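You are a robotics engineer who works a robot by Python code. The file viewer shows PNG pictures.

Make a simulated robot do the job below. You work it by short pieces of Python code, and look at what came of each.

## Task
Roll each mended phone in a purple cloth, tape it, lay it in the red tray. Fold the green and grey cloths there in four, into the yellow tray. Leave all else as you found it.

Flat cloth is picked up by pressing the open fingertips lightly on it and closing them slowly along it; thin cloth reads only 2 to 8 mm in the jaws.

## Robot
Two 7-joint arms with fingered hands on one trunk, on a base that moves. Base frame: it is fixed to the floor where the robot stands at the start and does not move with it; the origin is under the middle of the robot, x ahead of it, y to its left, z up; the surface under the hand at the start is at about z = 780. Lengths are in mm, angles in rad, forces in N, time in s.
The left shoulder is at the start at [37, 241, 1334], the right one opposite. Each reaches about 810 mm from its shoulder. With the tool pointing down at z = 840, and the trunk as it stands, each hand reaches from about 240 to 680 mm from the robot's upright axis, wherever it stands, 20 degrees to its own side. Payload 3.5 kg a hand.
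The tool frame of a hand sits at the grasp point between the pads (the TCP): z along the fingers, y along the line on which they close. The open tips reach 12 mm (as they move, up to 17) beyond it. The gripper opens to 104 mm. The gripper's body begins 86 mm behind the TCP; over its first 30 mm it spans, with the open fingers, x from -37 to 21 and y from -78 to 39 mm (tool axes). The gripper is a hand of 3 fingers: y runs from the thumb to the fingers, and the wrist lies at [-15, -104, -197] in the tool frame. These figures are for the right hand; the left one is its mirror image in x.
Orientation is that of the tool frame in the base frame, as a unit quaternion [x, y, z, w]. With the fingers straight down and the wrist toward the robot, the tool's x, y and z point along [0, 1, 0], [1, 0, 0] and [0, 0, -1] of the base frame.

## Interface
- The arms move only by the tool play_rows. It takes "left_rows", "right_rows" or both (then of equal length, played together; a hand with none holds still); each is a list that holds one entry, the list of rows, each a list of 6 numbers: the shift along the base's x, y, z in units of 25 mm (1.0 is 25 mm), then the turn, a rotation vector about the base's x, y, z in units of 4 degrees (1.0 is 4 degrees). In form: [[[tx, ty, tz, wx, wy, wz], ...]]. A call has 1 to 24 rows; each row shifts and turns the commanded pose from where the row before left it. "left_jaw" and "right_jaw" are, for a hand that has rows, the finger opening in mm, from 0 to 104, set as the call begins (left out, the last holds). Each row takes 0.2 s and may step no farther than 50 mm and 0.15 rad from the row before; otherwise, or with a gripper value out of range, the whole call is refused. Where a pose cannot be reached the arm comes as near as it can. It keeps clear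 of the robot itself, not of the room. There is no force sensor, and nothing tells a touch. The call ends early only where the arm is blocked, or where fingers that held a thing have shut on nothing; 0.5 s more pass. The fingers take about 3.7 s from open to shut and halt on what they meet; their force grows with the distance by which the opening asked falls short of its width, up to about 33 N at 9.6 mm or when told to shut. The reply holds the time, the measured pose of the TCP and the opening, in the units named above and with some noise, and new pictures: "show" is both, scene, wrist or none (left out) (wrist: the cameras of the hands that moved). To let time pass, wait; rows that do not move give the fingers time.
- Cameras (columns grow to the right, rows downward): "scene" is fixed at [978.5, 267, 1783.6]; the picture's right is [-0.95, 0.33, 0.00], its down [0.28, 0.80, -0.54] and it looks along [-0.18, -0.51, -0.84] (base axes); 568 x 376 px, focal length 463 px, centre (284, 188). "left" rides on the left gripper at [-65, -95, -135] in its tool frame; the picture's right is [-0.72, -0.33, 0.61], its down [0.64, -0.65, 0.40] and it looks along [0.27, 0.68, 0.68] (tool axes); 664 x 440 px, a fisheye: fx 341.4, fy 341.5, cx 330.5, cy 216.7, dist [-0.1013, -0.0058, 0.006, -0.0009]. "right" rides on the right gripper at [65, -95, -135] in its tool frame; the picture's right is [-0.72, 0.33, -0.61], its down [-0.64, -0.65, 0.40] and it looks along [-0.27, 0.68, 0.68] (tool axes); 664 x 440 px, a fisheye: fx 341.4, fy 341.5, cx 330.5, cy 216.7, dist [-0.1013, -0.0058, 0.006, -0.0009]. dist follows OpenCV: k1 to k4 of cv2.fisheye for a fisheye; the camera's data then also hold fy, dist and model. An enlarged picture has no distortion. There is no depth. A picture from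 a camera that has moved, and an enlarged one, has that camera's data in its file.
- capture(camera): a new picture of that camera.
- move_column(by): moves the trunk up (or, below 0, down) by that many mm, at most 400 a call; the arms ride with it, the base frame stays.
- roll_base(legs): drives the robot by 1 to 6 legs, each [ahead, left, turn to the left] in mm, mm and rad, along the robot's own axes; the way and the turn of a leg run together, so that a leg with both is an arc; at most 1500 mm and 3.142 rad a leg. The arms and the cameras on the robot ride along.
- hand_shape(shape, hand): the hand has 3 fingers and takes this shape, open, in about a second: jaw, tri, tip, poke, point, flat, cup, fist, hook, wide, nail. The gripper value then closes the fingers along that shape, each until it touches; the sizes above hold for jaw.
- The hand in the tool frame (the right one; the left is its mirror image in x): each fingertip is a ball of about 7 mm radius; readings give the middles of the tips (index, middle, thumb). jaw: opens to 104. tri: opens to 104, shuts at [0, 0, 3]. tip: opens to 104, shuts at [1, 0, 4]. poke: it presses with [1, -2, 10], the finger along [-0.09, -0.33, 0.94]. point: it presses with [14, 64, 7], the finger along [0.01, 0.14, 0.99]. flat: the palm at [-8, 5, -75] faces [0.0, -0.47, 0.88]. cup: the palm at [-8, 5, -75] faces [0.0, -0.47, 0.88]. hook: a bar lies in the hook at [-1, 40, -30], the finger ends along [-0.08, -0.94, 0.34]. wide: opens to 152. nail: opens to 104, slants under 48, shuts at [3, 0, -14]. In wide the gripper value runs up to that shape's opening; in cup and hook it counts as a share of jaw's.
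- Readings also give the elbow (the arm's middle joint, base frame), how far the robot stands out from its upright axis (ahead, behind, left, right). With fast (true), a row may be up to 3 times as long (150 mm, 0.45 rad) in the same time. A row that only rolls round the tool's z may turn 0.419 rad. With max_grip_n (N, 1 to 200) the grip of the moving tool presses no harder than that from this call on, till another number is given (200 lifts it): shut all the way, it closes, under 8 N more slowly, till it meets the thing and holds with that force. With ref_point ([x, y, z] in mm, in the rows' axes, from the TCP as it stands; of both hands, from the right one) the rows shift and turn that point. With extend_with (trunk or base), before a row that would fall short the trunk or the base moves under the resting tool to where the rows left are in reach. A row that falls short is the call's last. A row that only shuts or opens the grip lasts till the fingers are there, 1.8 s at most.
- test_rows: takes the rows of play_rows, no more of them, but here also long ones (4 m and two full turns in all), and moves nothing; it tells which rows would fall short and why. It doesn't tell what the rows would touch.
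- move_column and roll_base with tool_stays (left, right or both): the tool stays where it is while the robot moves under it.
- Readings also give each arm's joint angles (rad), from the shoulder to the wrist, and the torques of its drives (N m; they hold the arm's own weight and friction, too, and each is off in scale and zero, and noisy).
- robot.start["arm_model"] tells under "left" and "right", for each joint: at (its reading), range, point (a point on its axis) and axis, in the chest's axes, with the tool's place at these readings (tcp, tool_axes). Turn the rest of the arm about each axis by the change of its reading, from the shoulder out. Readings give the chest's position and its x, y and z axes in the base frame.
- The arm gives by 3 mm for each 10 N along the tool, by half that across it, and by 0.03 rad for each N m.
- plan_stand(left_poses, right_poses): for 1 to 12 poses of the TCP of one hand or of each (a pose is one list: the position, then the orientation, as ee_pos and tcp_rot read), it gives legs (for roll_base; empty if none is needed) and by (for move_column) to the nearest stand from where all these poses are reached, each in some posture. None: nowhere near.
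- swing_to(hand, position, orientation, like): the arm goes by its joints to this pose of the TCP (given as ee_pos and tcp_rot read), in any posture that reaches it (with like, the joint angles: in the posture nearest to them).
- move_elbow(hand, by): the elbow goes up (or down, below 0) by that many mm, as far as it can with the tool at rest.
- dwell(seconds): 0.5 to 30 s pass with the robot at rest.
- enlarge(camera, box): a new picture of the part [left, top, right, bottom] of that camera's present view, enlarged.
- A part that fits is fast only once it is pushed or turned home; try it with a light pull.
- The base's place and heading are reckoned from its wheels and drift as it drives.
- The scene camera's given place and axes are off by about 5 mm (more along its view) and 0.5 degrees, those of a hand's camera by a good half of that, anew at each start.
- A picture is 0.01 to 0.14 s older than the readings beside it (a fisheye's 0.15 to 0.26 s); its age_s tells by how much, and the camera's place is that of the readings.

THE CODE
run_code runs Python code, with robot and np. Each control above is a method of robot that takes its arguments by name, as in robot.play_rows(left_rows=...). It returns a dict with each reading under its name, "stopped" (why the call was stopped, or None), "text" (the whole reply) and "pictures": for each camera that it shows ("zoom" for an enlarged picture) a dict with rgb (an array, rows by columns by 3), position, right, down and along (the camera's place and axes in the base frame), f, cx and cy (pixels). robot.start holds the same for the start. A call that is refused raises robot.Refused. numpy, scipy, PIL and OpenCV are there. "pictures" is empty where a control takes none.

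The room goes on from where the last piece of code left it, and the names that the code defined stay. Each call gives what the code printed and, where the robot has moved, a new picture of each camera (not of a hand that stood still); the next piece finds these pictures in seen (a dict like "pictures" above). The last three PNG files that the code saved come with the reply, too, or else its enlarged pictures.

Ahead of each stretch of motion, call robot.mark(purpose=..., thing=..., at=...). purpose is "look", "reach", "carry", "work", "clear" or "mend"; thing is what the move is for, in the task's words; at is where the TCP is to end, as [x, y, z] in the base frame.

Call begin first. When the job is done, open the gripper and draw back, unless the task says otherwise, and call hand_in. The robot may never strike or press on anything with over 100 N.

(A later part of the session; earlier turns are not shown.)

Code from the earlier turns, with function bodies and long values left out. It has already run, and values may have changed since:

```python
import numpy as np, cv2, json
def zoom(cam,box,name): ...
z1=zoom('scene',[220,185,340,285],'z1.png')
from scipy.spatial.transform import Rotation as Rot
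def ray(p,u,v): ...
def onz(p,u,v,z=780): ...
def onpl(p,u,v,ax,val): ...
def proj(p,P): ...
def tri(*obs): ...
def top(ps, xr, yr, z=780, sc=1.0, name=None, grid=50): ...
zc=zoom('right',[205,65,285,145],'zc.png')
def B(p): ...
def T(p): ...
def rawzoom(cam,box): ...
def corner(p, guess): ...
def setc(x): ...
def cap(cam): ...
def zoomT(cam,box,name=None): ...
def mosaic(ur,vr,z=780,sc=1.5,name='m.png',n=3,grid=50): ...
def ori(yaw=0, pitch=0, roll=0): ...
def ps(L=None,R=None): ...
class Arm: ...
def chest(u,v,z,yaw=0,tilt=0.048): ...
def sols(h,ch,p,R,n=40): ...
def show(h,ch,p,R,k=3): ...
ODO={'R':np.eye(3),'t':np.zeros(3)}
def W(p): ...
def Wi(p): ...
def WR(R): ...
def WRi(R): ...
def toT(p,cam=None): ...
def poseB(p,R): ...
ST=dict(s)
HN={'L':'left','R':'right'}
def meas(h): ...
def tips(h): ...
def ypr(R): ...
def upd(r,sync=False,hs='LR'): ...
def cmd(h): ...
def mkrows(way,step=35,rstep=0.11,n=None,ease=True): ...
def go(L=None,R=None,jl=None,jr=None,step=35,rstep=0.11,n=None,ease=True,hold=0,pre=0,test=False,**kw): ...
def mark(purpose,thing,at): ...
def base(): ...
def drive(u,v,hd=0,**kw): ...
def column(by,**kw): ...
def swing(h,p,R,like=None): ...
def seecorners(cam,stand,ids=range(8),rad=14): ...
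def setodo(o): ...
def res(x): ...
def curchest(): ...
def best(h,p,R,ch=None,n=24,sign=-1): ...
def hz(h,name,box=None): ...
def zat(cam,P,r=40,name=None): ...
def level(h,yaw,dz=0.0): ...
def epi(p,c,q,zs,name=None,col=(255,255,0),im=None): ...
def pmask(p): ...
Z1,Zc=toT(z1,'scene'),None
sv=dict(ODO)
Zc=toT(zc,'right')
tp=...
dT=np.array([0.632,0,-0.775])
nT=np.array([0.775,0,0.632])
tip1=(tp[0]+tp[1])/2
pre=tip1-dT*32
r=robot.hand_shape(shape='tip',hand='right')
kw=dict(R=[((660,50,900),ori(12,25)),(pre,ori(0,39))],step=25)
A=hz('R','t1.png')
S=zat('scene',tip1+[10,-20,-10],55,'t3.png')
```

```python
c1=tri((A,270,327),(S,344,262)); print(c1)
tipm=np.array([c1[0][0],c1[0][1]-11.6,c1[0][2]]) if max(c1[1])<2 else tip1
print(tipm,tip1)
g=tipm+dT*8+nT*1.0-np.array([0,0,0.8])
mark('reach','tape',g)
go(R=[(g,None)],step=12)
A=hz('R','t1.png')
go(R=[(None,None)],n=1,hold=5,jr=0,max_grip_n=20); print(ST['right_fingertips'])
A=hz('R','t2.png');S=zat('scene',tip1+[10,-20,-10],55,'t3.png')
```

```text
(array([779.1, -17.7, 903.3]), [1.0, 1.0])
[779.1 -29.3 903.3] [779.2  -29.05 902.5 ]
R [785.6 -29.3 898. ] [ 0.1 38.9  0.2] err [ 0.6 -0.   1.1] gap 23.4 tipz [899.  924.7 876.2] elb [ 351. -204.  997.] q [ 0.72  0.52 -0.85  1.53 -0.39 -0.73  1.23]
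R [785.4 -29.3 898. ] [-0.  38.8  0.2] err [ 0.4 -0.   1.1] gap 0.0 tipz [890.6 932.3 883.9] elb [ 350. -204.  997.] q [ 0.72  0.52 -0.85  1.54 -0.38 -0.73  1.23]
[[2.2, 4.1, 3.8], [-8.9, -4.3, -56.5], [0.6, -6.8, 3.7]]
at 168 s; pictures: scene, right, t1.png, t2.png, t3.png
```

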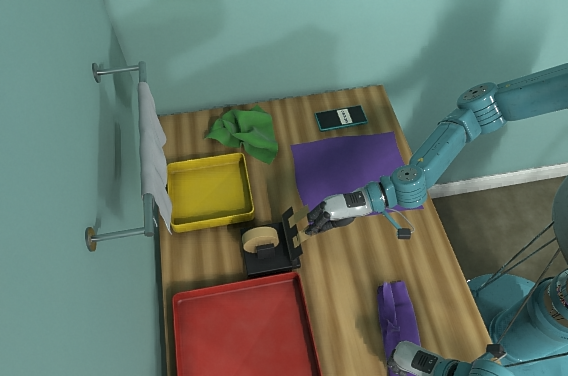

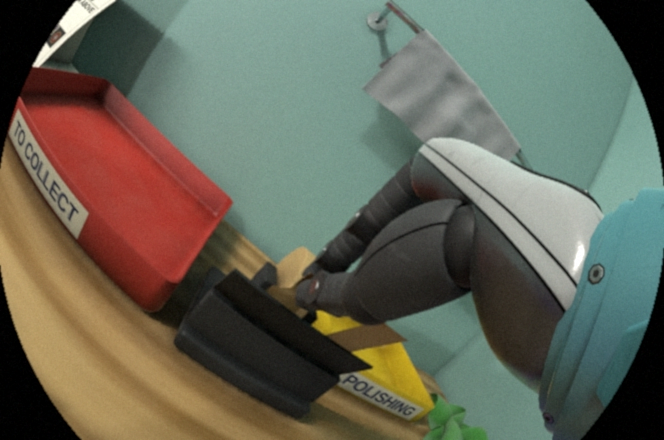

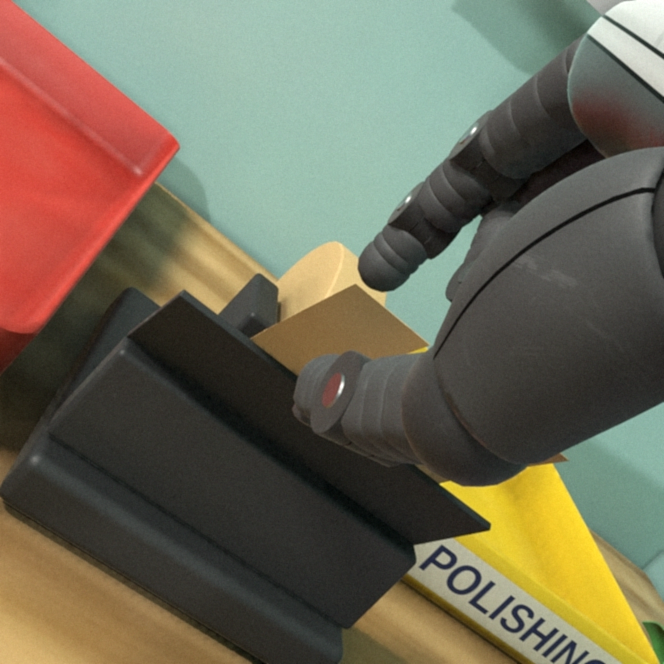

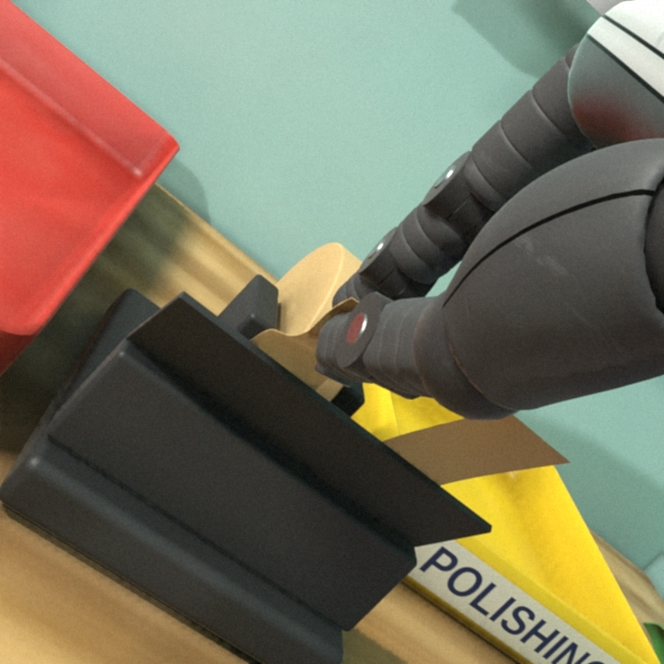

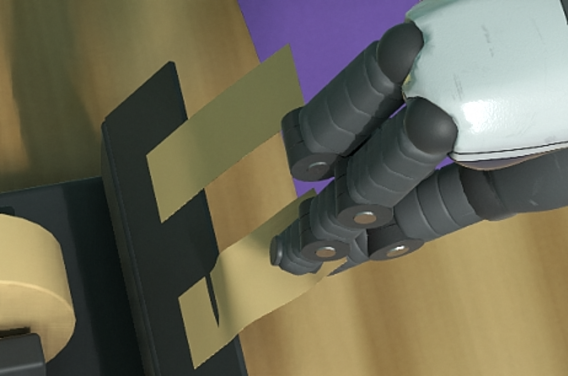

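```python
mark('work','tape',(830,-29,945))
kw=dict(R=[((803,-29,903),ori(0,32)),((826,-29,905),ori(0,24)),((843,-29,909),ori(0,20)),((846,-29,925),ori(0,20)),((830,-28,948),ori(0,26))],step=8)
if go(test=True,**kw): go(**kw)
print(ST['right_fingertips'])
A=hz('R','t2.png');S=zat('scene',[820,-40,900],70,'t3.png')
```

```text
15 rows: every row is in reach
R [830.5 -28.5 949.6] [ 0.  25.8 -0.2] err [ 0.5 -0.5  1.6] gap 0.0 tipz [941.  994.2 936.3] elb [ 416. -194. 1061.] q [ 1.06  0.48 -0.95  1.37  0.18 -0.88  0.9 ]
[[2.2, 4.1, 3.8], [-9.0, -2.1, -58.3], [-0.9, -6.5, 3.9]]
at 172 s; pictures: scene, right, t2.png, t3.png
```

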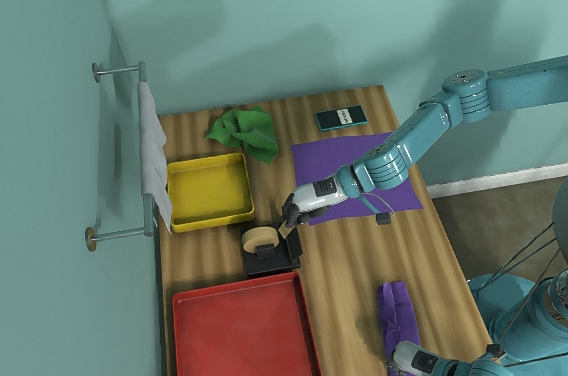

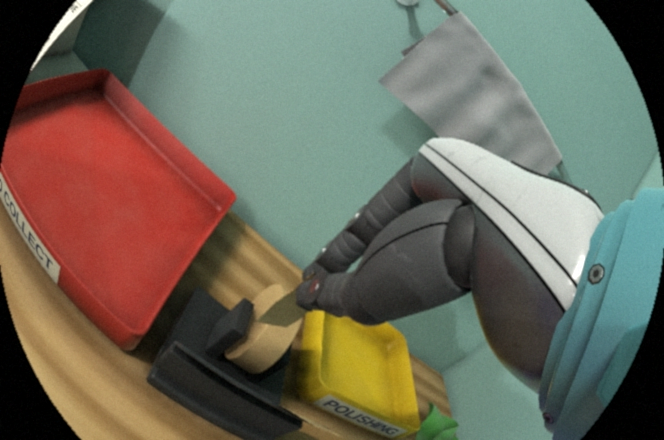

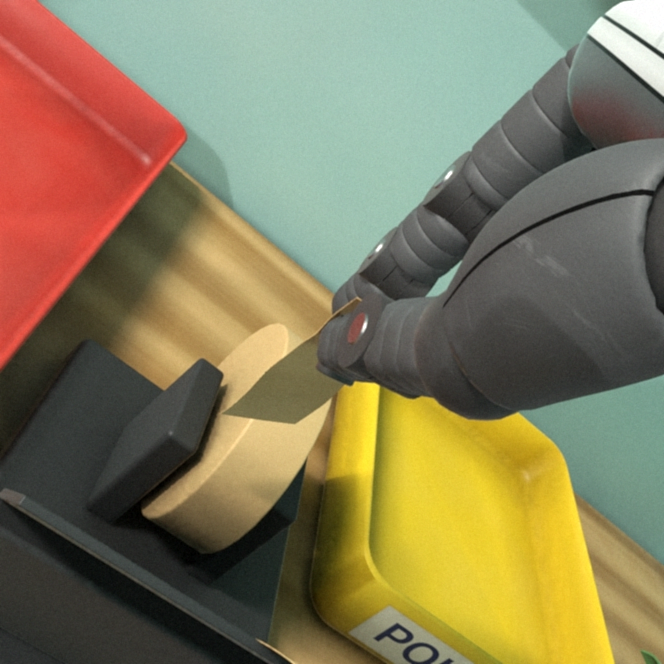

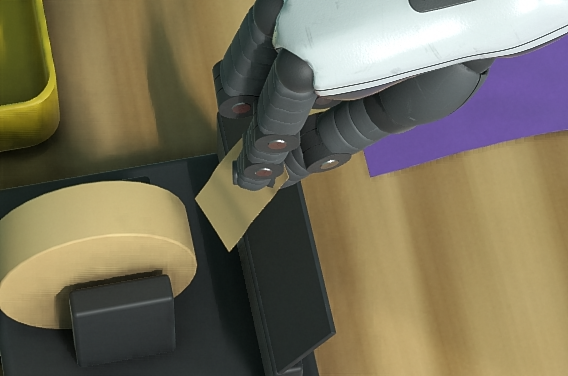

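```python
p,R=meas('R')
e1=tri((A,224,413),(S,230,251));e2=tri((A,293,423),(S,195,201)); print(e1,e2)
E1=R.T@(e1[0]-p);E2=R.T@(e2[0]-p); print(E1,E2,np.linalg.norm(E1-E2))
M=mosaic((570,720),(120,300),z=795,sc=4,name='t3.png',n=6,grid=20)
top([cap('left')],(570,720),(120,340),z=795,sc=4,name='t2.png',grid=20);
```

```text
(array([843.9, -25.7, 889.3]), [2.0, 2.0]) (array([852.9, -46.5, 893.3]), [1.7, 1.7])
[  3.0594 -14.192   60.1088] [-17.7453  -4.3612  60.5105] 23.013908837918
at 172 s; pictures: t3.png, t2.png
```

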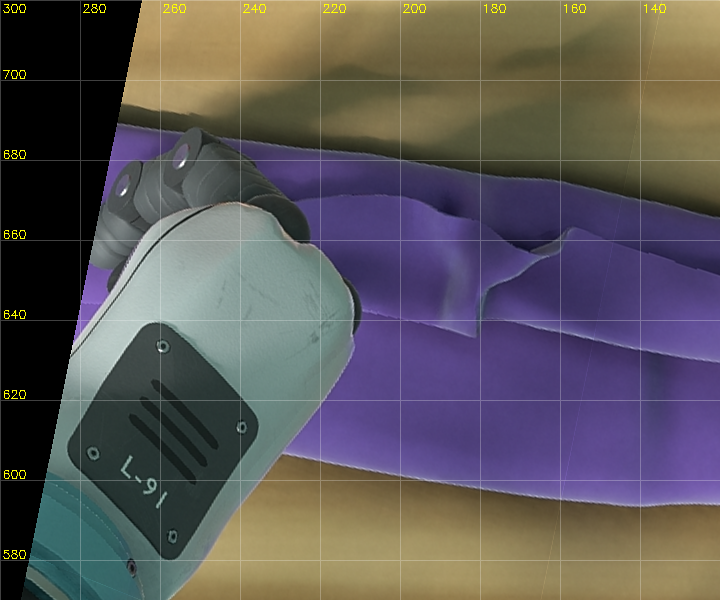

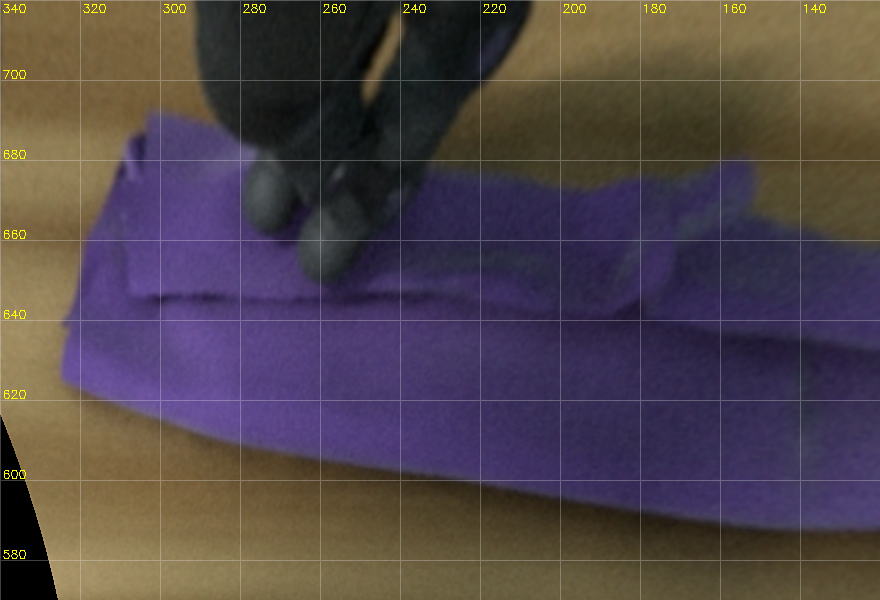

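```python
def tapepose(E1,E2,end,yaw,slope,pin=np.array([0.6,-1.3,3.8])):
    Em=(E1+E2)/2; a=Em-pin; a/=np.linalg.norm(a); w=E1-E2; w-=a*(w@a); w/=np.linalg.norm(w)
    Ft=np.stack([a,w,np.cross(a,w)],1)
    Rz=Rot.from_euler('z',yaw,degrees=True).as_matrix(); sl=np.radians(slope)
    aw=Rz@[np.cos(sl),0,-np.sin(sl)]; ww=Rz@[0,1,0]; Fw=np.stack([aw,ww,np.cross(aw,ww)],1)
    R=Fw@Ft.T; return np.array(end)-R@Em,R
pT,RTp=tapepose(E1,E2,(681,211,808),-8,48); print(pT,ypr(RTp),RTp.round(2))
print('wrist',pT+RTp@[-15,-104,-197],'cam',pT+RTp@[65,-95,-135],'body',pT+RTp@[-37,-78,-86])
mark('carry','tape',pT)
kw=dict(R=[((740,40,950),ori(0,38)),((660,180,900),RTp),(pT,RTp)],L=[((665,280,835),ori(-55,0)),((680,285,840),ori(-75,0)),((682,280,840),ori(-80,0))],step=28)
if go(test=True,**kw):
    go(**kw); r=robot.hand_shape(shape='poke',hand='left'); upd(r,hs='L'); print(ST['left_fingertips'])
A=hz('R','t1.png',[150,120,420,420]);Bq=zoomT('left',[260,60,540,340],'t2.png');S=zat('scene',[650,210,810],70,'t3.png')
```

```text
[640.2436 215.3628 853.7943] [-45.8  44.1  32.5] [[ 0.34  0.5   0.79]
 [ 0.86 -0.51 -0.05]
 [ 0.39  0.7  -0.61]]
wrist [426.5439 265.3633 894.8109] cam [507.8661 326.2855 894.3814] body [520.167 227.9   837.259]
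14 rows: every row is in reach
L [681.6 279.6 839.9] [-80.1  -0.1   0. ] err [-0.4 -0.4 -0.1] gap 0.0 tipz [829.8 832.6 835.9] elb [ 426.  504. 1050.] q [ 1.03  0.4  -0.92  1.12  1.41 -1.19 -0.98]
R [639.9 215.4 855.4] [-45.5  44.1  32.3] err [-0.3  0.   1.6] gap 0.0 tipz [848.9 878.9 841.2] elb [341.   7. 966.] q [ 0.68 -0.18 -1.44  1.12 -0.96 -1.65  2.14]
L [681.6 279.8 839.9] [-80.   -0.1   0. ] err [-0.4 -0.2 -0.1] gap 0.0 tipz [827.9 878.1 873.3] elb [ 426.  504. 1050.] q [ 1.03  0.4  -0.92  1.12  1.41 -1.19 -0.98]
[[-3.5, 7.2, 5.0], [8.4, -2.4, -45.2], [-10.3, 1.7, -40.4]]
at 176 s; pictures: scene, right, left, t1.png, t2.png, t3.png
```

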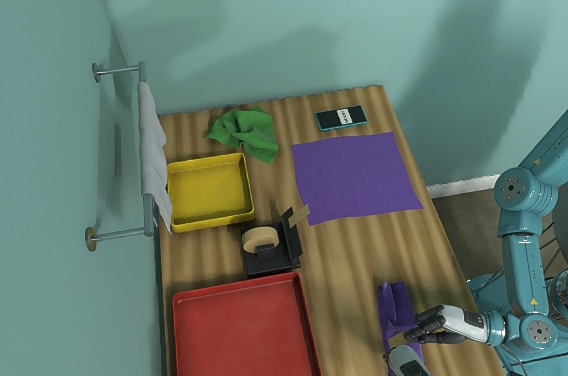

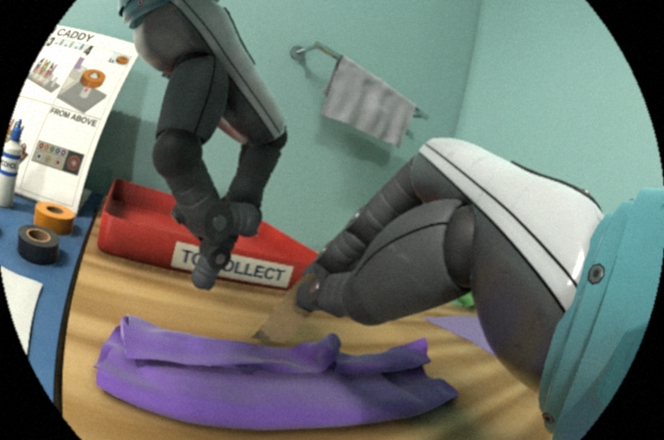

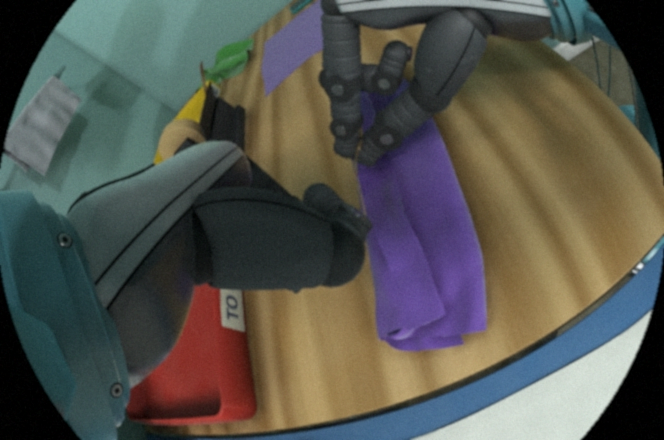

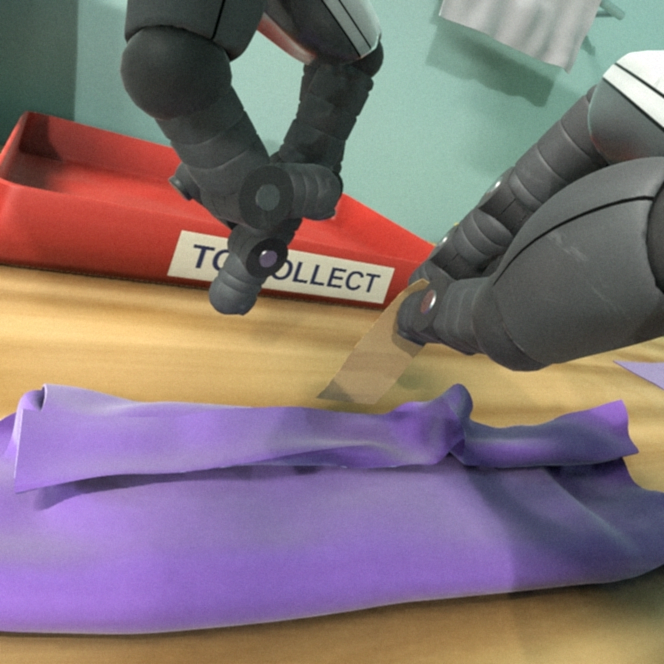

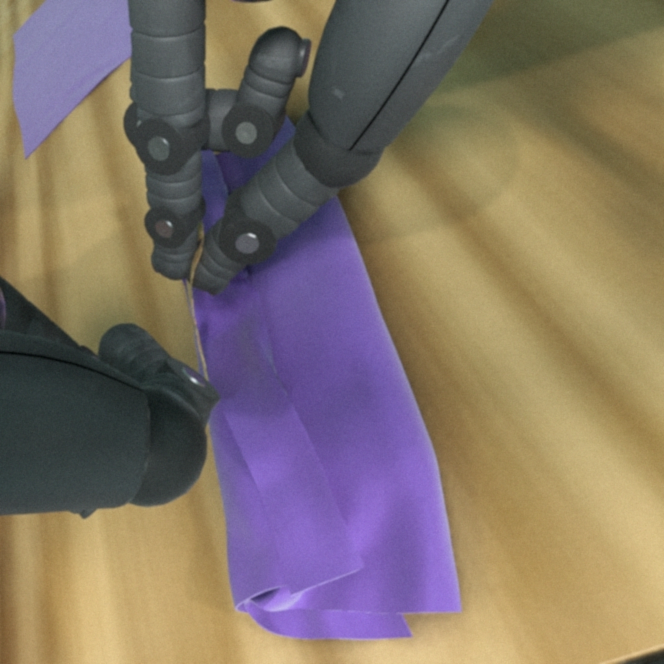

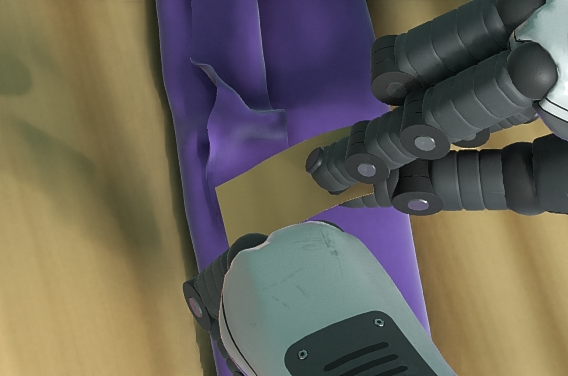

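```python
print(tri((A,372,405),(S,216,187)),tips('R'))
mark('work','tape',pT+[-15,2,-34])
kw=dict(R=[(pT+[0,0,-9],None),(pT+[-8,1,-22],None),(pT+[-15,2,-34],None)],step=8)
if go(test=True,**kw): go(**kw)
A=hz('R','t1.png',[150,120,420,420]);Bq=zoomT('left',[260,60,540,340],'t2.png');S=zat('scene',[650,210,800],60,'t3.png')
```

```text
(array([670. , 202.8, 800. ]), [0.2, 0.2]) [[646.1589 214.6891 855.8376]
 [589.7197 210.8768 885.7943]
 [639.5985 217.4032 848.0674]]
7 rows: every row is in reach
R [625.5 216.5 820.8] [-45.4  44.   32.3] err [ 0.3 -0.9  1. ] gap 0.0 tipz [814.3 844.3 806.6] elb [334.  17. 965.] q [ 0.66 -0.21 -1.52  0.99 -0.92 -1.66  2.26]
at 179 s; pictures: scene, right, t1.png, t2.png, t3.png
```

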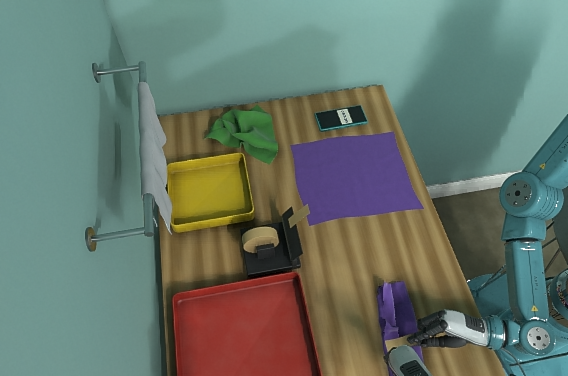

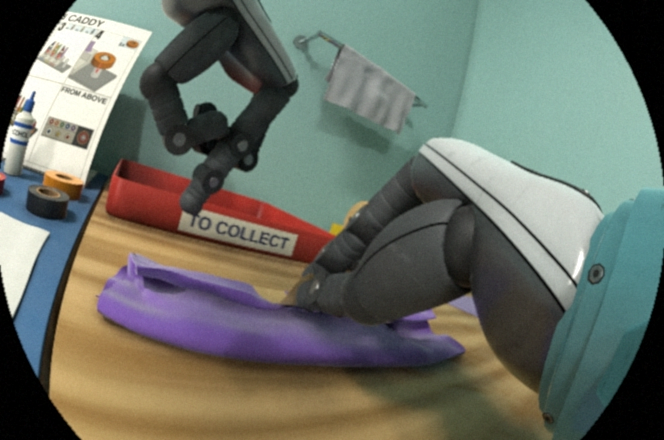

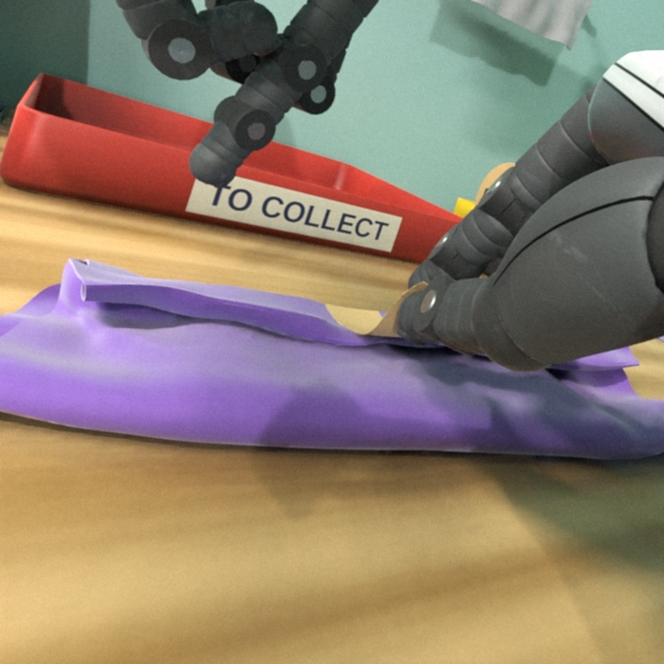

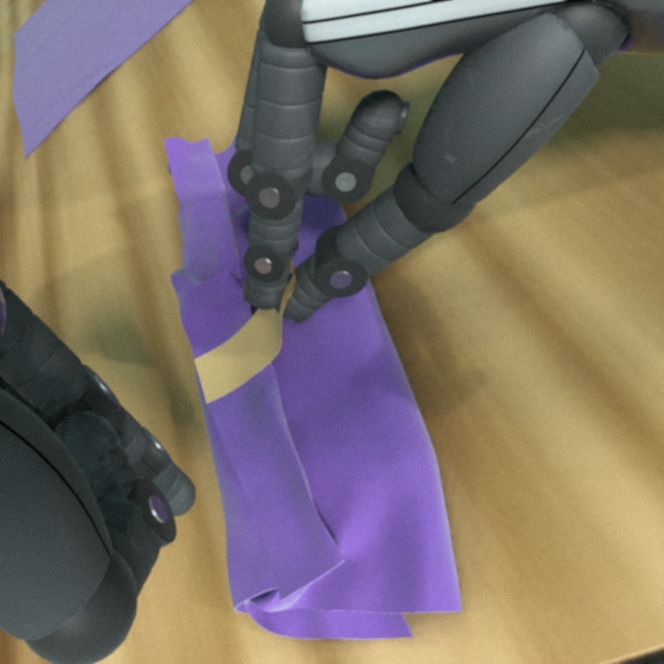

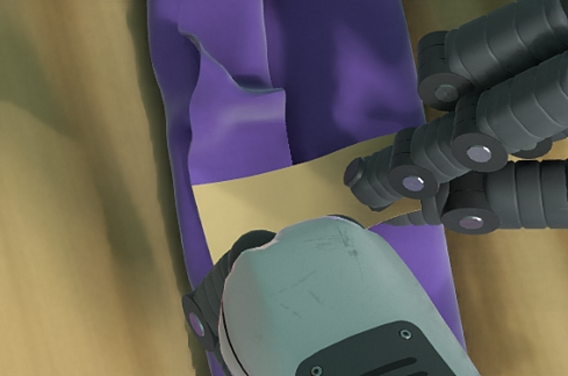

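```python
c1=tri((S,192,185),(Bq,193,358)); c2=onz(Bq,208,403,c1[0][2]); print(c1,c2)
endm=(c1[0]+c2)/2; dirT=np.array([np.cos(np.radians(-8)),np.sin(np.radians(-8)),0])
def pokeat(h,P,R):   # P: lowest point of the fingertip
    return np.array(P,float)+[0,0,7]-R@np.array(ST[HN[h]+'_fingertips'][0])
RL=ori(-80,8,0)
P1=endm-dirT*9; P1[2]=792.5
mark('work','tape',pokeat('L',P1,RL))
kw=dict(L=[(pokeat('L',P1+[0,10,25],RL),RL),(pokeat('L',P1+[0,0,12],RL),RL),(pokeat('L',P1,RL),RL)],step=14)
if go(test=True,**kw): go(**kw)
print(tips('L')[0],ST['left_joint torques'])
A=hz('R','t1.png',[150,120,420,420]);Bq=zoomT('left',[260,60,540,340],'t2.png')
```

```text
(array([676.5, 202.9, 798. ]), [0.5, 0.5]) [676.4354 226.8671 798.    ]
8 rows: every row is in reach
L [668.5 217.5 802.6] [-80.    7.8  -0.2] err [-0.7 -0.4 -0. ] gap 0.0 tipz [792.5 842.1 835. ] elb [ 414.  473. 1021.] q [ 0.93  0.3  -0.89  1.06  1.43 -1.04 -1.06]
[666.8853 215.7717 799.4742] [10.41, -0.23, 5.51, 2.47, 0.48, 0.3, 0.03]
at 181 s; pictures: scene, left, t1.png, t2.png
```

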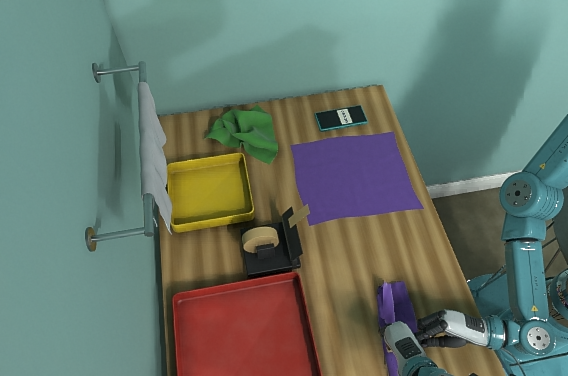

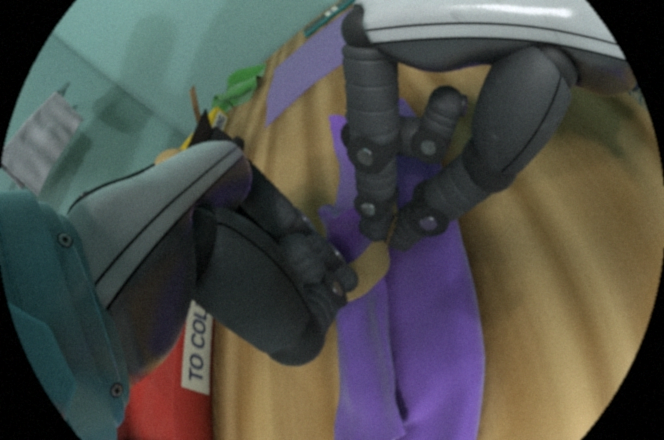

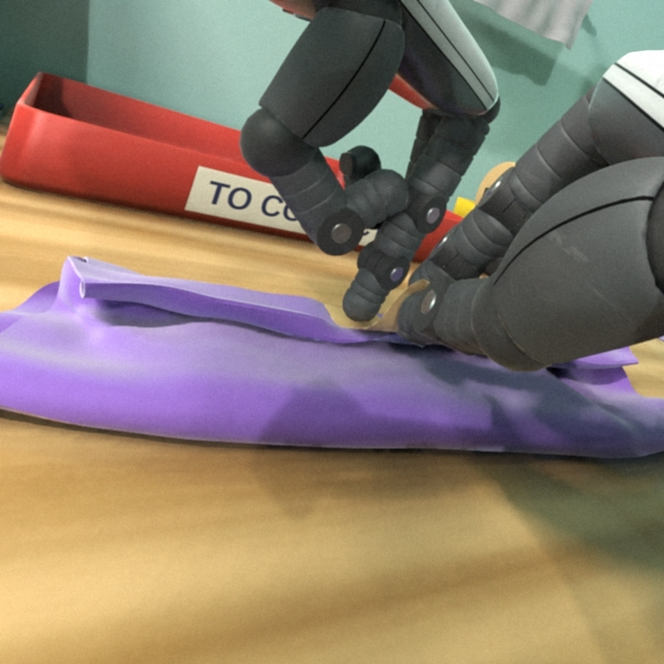

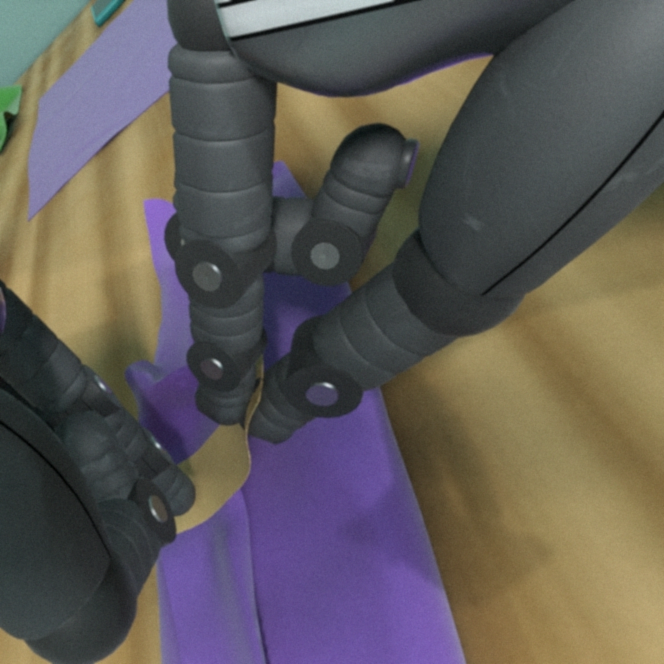

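```python
P1[2]=789.5
go(L=[(pokeat('L',P1,RL),RL)],n=1); print(tips('L')[0],ST['left_joint torques'])
pr,Rr=cmd('R')
mark('clear','tape',pr+[-50,0,25])
go(R=[(pr+[-3,0,3],None)],n=2,hold=2,jr=14)
A=hz('R','t1.png',[150,120,420,420]);Bq=zoomT('left',[280,120,500,340],'t2.png')
```

```text
L [668.8 217.5 801.5] [-80.    7.8  -0.1] err [-0.3 -0.4  1.9] gap 0.0 tipz [791.4 841.  833.9] elb [ 414.  472. 1021.] q [ 0.93  0.3  -0.88  1.05  1.43 -1.04 -1.07]
[667.2027 215.7155 798.3705] [9.2, 0.28, 4.54, 1.81, 0.11, 0.16, -0.09]
R [622.6 217.1 823.9] [-45.5  43.9  32.3] err [ 0.4 -0.3  1.1] gap 17.4 tipz [824.2 839.9 802.5] elb [333.  15. 964.] q [ 0.66 -0.21 -1.52  1.02 -0.93 -1.66  2.25]
at 183 s; pictures: scene, right, t1.png, t2.png
```

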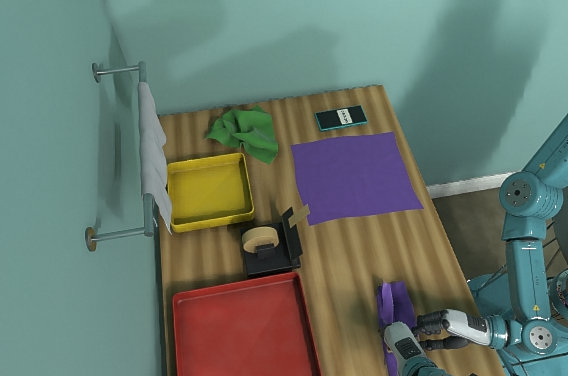

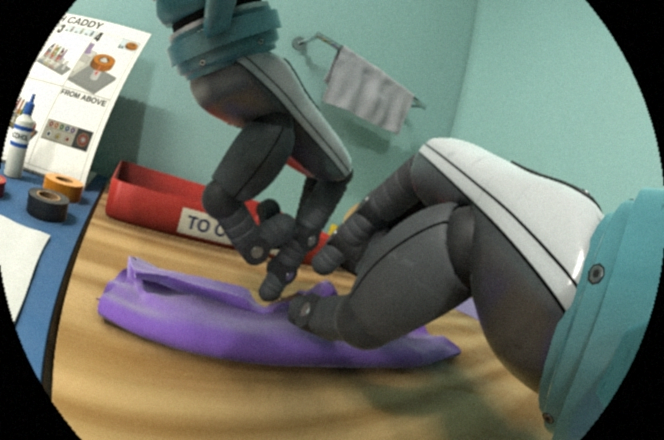

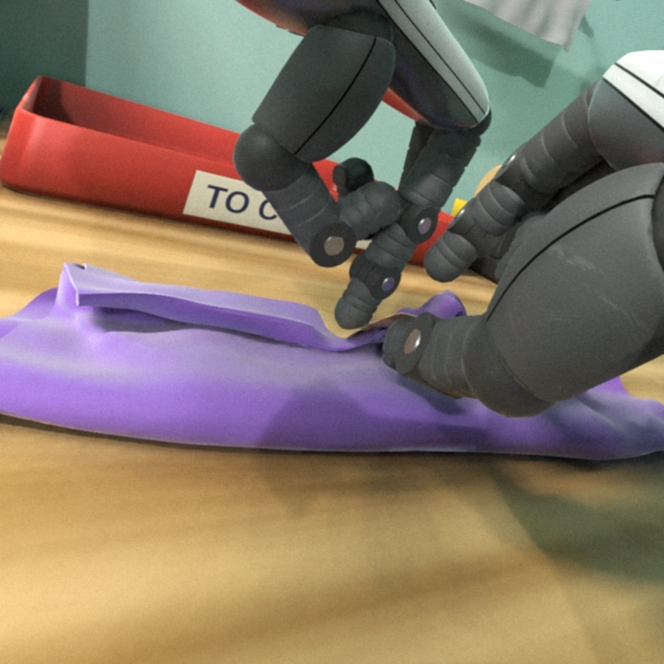

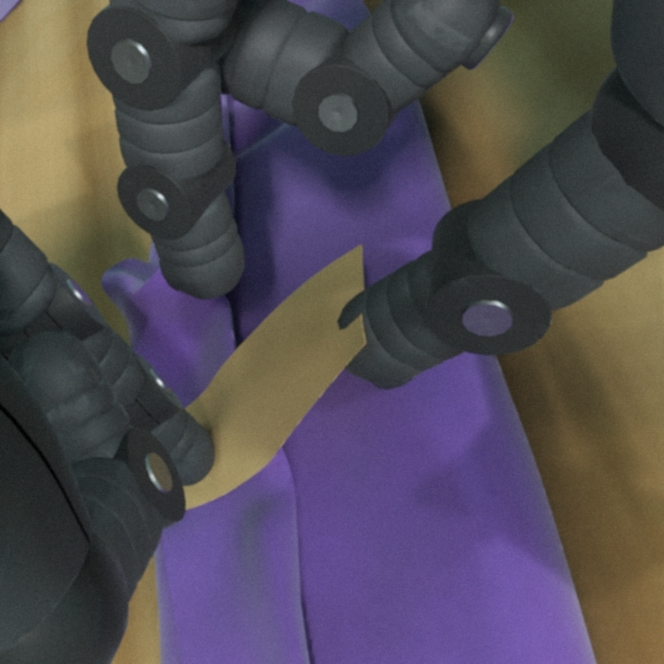

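```python
mark('clear','tape',(580,120,880))
kw=dict(R=[(pr+[-22,-2,6],None),((585,190,850),ori(-30,32,22)),((580,115,880),ori(0,5,0))],step=20,rstep=0.13)
if go(test=True,**kw): go(**kw)
A=hz('R','t1.png',[60,20,380,340]);Bq=zoomT('left',[280,150,480,350],'t2.png');S=zat('scene',[650,210,800],60,'t3.png')
```

```text
11 rows: every row is in reach
R [580.4 114.5 882. ] [-0.1  4.9  0. ] err [ 0.4 -0.5  2. ] gap 15.3 tipz [871.8 921.7 870.6] elb [ 385. -162. 1004.] q [ 0.86  0.38 -1.19  2.03  0.14 -1.67  1.22]
at 186 s; pictures: scene, right, t1.png, t2.png, t3.png
```

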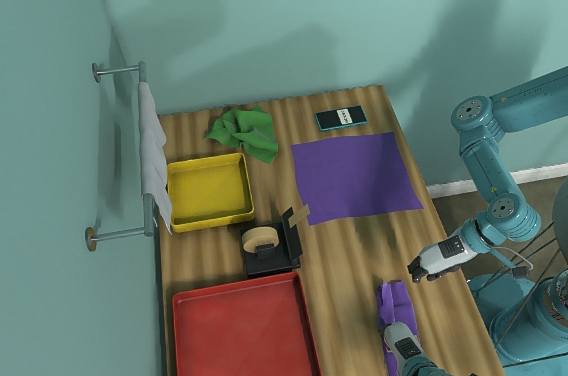

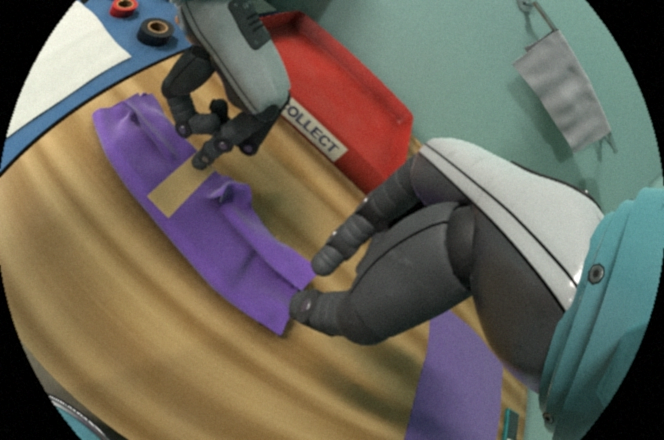

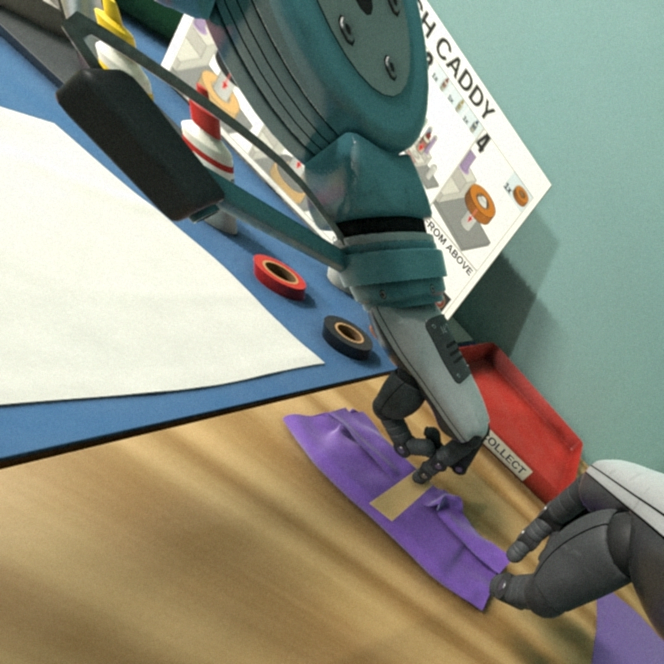

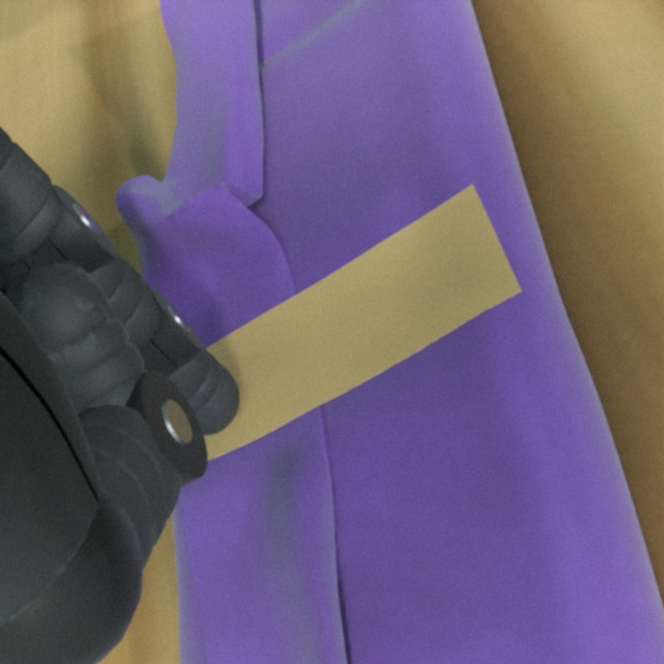

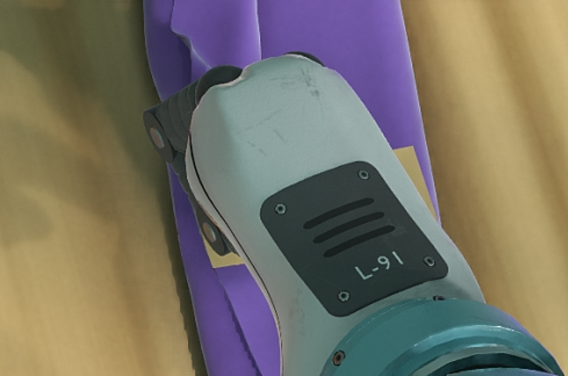

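```python
n1=tri((Bq,472,184),(A,390,521));n2=tri((Bq,522,291),(A,370,503)); print(n1,n2)
nearm=(n1[0]+n2[0])/2; dT2=nearm-endm; dT2[2]=0; print(np.linalg.norm(dT2)); dT2/=np.linalg.norm(dT2); side=np.array([-dT2[1],dT2[0],0])
def dabs(h,R,pts,zs,up=8):
    way=[]; last=tips(h)[0]-[0,0,7]
    rows=[]
    for P,z in zip(pts,zs):
        a=np.array([last[0],last[1],z+3+up]); b=np.array([P[0],P[1],z+3+up*0.6]); c=np.array([P[0],P[1],z])
        ok=go(**{h:[(pokeat(h,(a+b)/2+[0,0,1],R),R),(pokeat(h,b,R),R),(pokeat(h,c,R),R)]},n=3,ease=False); last=c
        if not ok: break
mark('work','tape',nearm)
pts=[endm+dT2*s_+side*o for s_,o in((21,0),(40,0),(51,4),(60,-3))]
dabs('L',RL,pts,[788.8,787.5,787.5,787.5])
Bq=zoomT('left',[280,150,480,350],'t2.png');A=zoomT('right',[120,110,280,270],'t1.png')
```

```text
(array([607.5, 203. , 794.6]), [0.8, 0.8]) (array([609.1, 226. , 794.3]), [0.2, 0.2])
68.16876876532449
L [656.8 216.2 801.1] [-80.    7.9  -0.1] err [-0.6 -0.2  2.2] gap 0.0 tipz [791.  840.6 833.5] elb [ 406.  481. 1015.] q [ 0.9   0.32 -0.89  1.14  1.4  -1.03 -1.02]
L [639.7 214.5 800.6] [-80.   8.  -0.] err [-0.3 -0.4  3. ] gap 0.0 tipz [790.1 840.1 832.9] elb [ 398.  496. 1012.] q [ 0.87  0.38 -0.93  1.25  1.4  -1.   -0.95]
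L [626.6 210.8 800.4] [-79.9   7.9  -0.1] err [-0.5 -0.6  2.4] gap 0.0 tipz [789.9 839.9 832.8] elb [ 391.  502. 1007.] q [ 0.84  0.4  -0.94  1.32  1.37 -0.99 -0.9 ]
L [617.6 218.  800.3] [-80.    7.9  -0.1] err [-0.5 -0.3  2.3] gap 0.0 tipz [789.8 839.8 832.7] elb [ 384.  512. 1005.] q [ 0.82  0.43 -0.94  1.38  1.36 -0.99 -0.88]
at 190 s; pictures: scene, left, t2.png, t1.png
```

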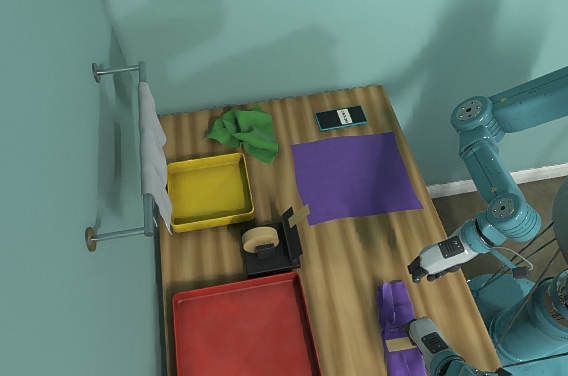

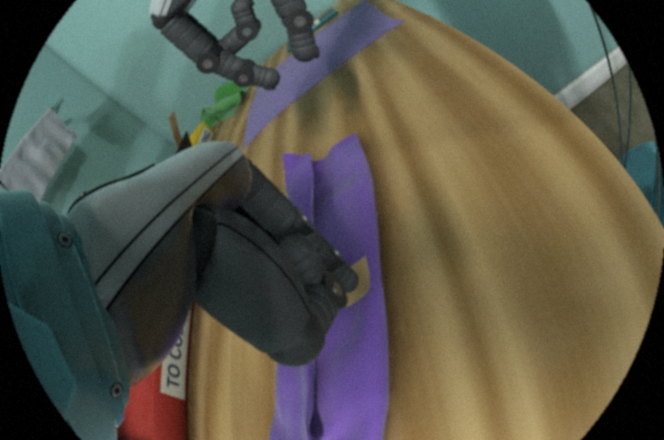

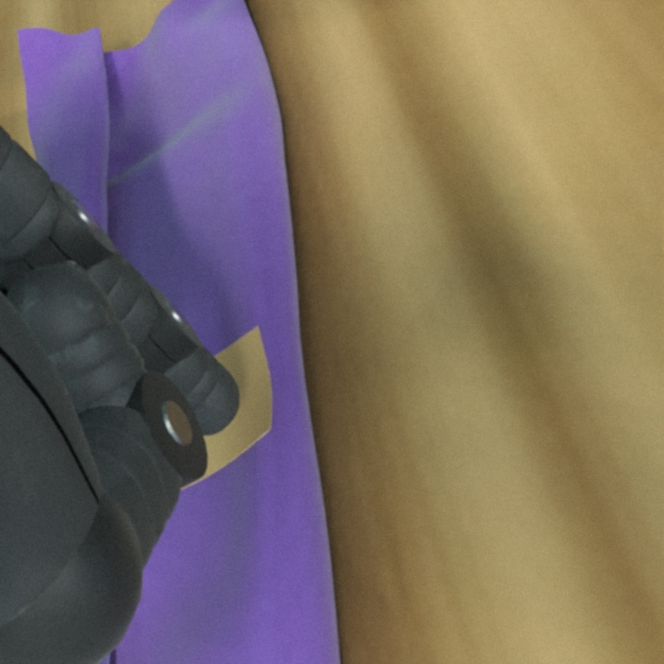

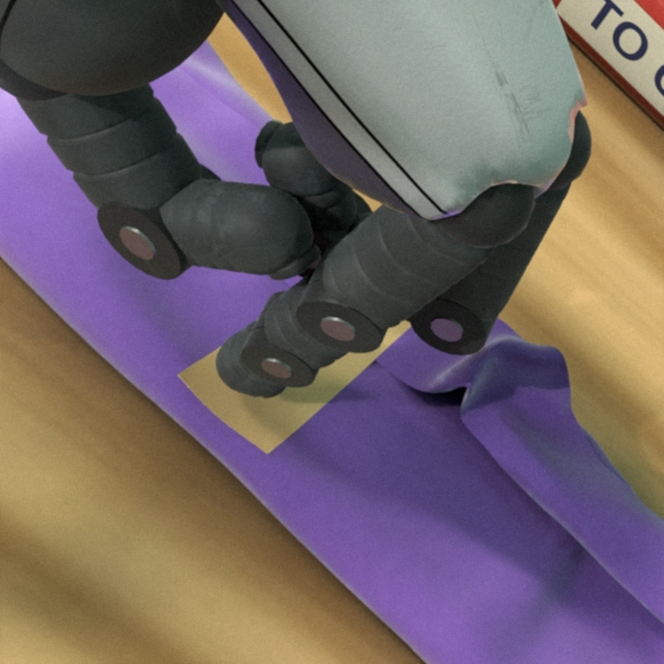

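```python
mark('reach','wrapped pink phone',(643,208,850))
go(L=[((622,220,830),None),((636,215,852),ori(-40,4)),((643,208,850),ori(-7,0))],R=[((570,60,890),ori(0,5))],step=20,rstep=0.13)
upd(robot.hand_shape(shape='jaw',hand='left'),hs='L');upd(robot.hand_shape(shape='jaw',hand='right'),hs='R')
top([cap('right')],(560,720),(60,350),z=790,sc=3,name='t1.png',grid=20);top([cap('left')],(560,720),(60,350),z=790,sc=3,name='t2.png',grid=20);M=mosaic((560,720),(60,350),z=790,sc=3,name='t3.png',n=5,grid=20)
```

```text
L [643.  208.6 850.5] [-7.1  0.  -0.2] err [0.  0.6 0.5] gap 0.0 tipz [840.3 891.  883.7] elb [375. 450. 977.] q [ 0.73  0.22 -0.88  1.7   0.16 -1.46  0.79]
R [570.5  60.1 891.1] [-0.1  4.9  0. ] err [0.5 0.1 1.1] gap 15.3 tipz [880.9 930.8 879.7] elb [ 366. -214. 1017.] q [ 0.83  0.57 -1.14  2.18  0.21 -1.64  1.22]
L [642.6 208.5 850.2] [-7.2  0.  -0.2] err [-0.4  0.5  0.2] gap 93.3 tipz [838.7 838.5 840.9] elb [375. 450. 977.] q [ 0.73  0.22 -0.88  1.7   0.16 -1.46  0.79]
R [570.5  60.  891.1] [-0.1  4.9  0. ] err [0.5 0.  1.1] gap 100.2 tipz [885.3 884.2 877.1] elb [ 366. -214. 1017.] q [ 0.83  0.57 -1.14  2.18  0.21 -1.64  1.22]
at 196 s; pictures: scene, right, left, t1.png, t2.png, t3.png
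```

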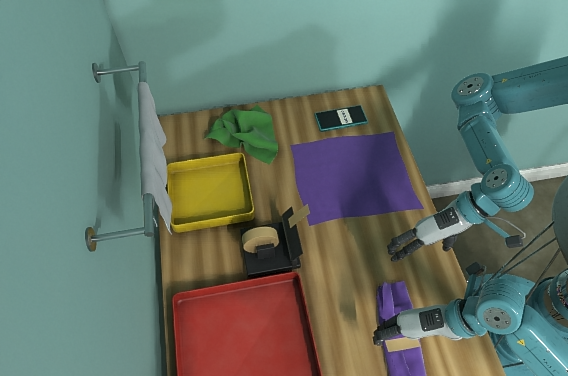

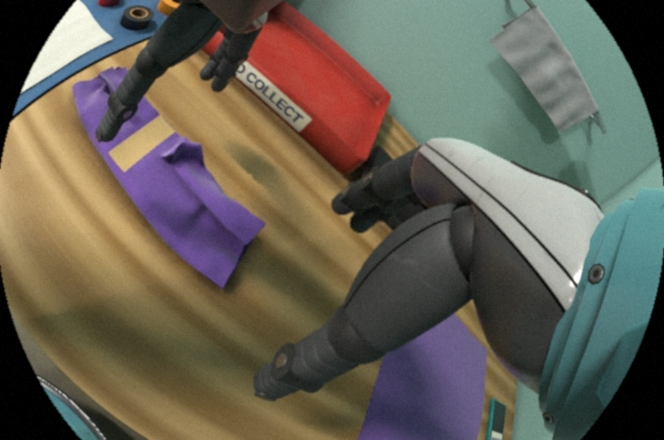

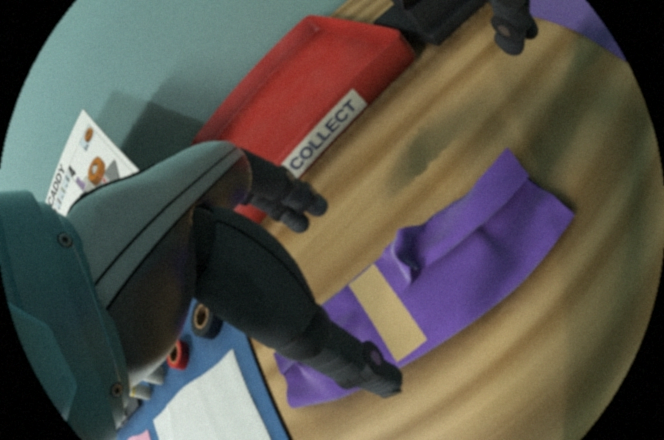

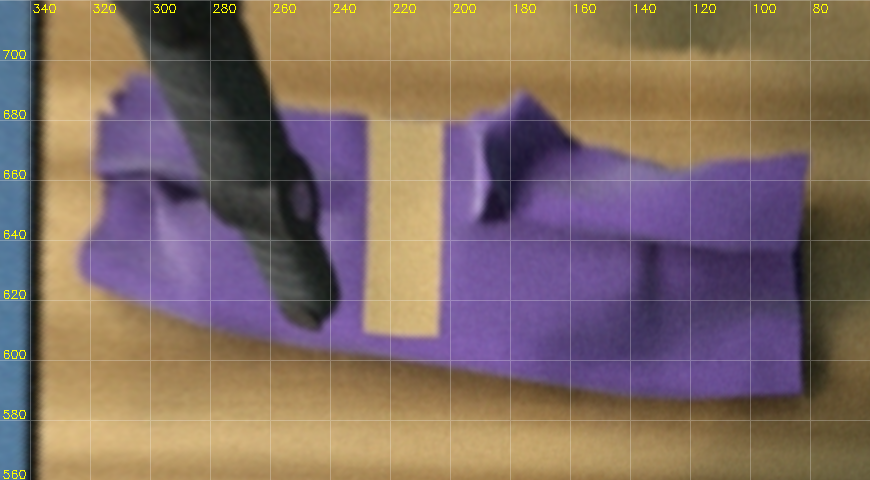

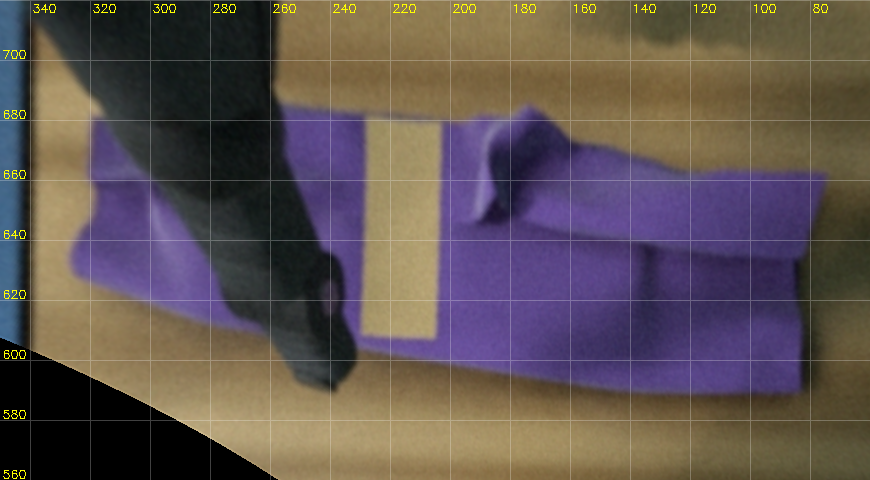

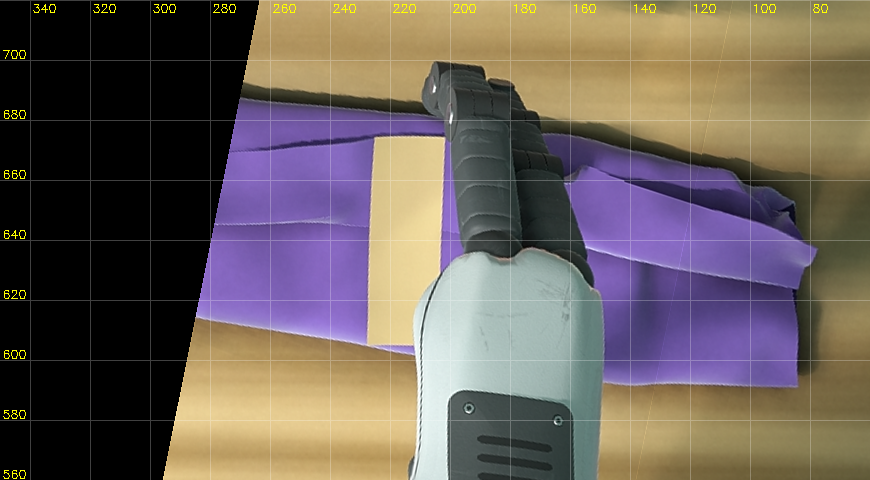

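```python
import inspect
s=cap('scene')
from PIL import Image
Image.fromarray(s['rgb']).resize((1136,752)).save('s.png')
```

```text
at 198 s; pictures: s.png
```

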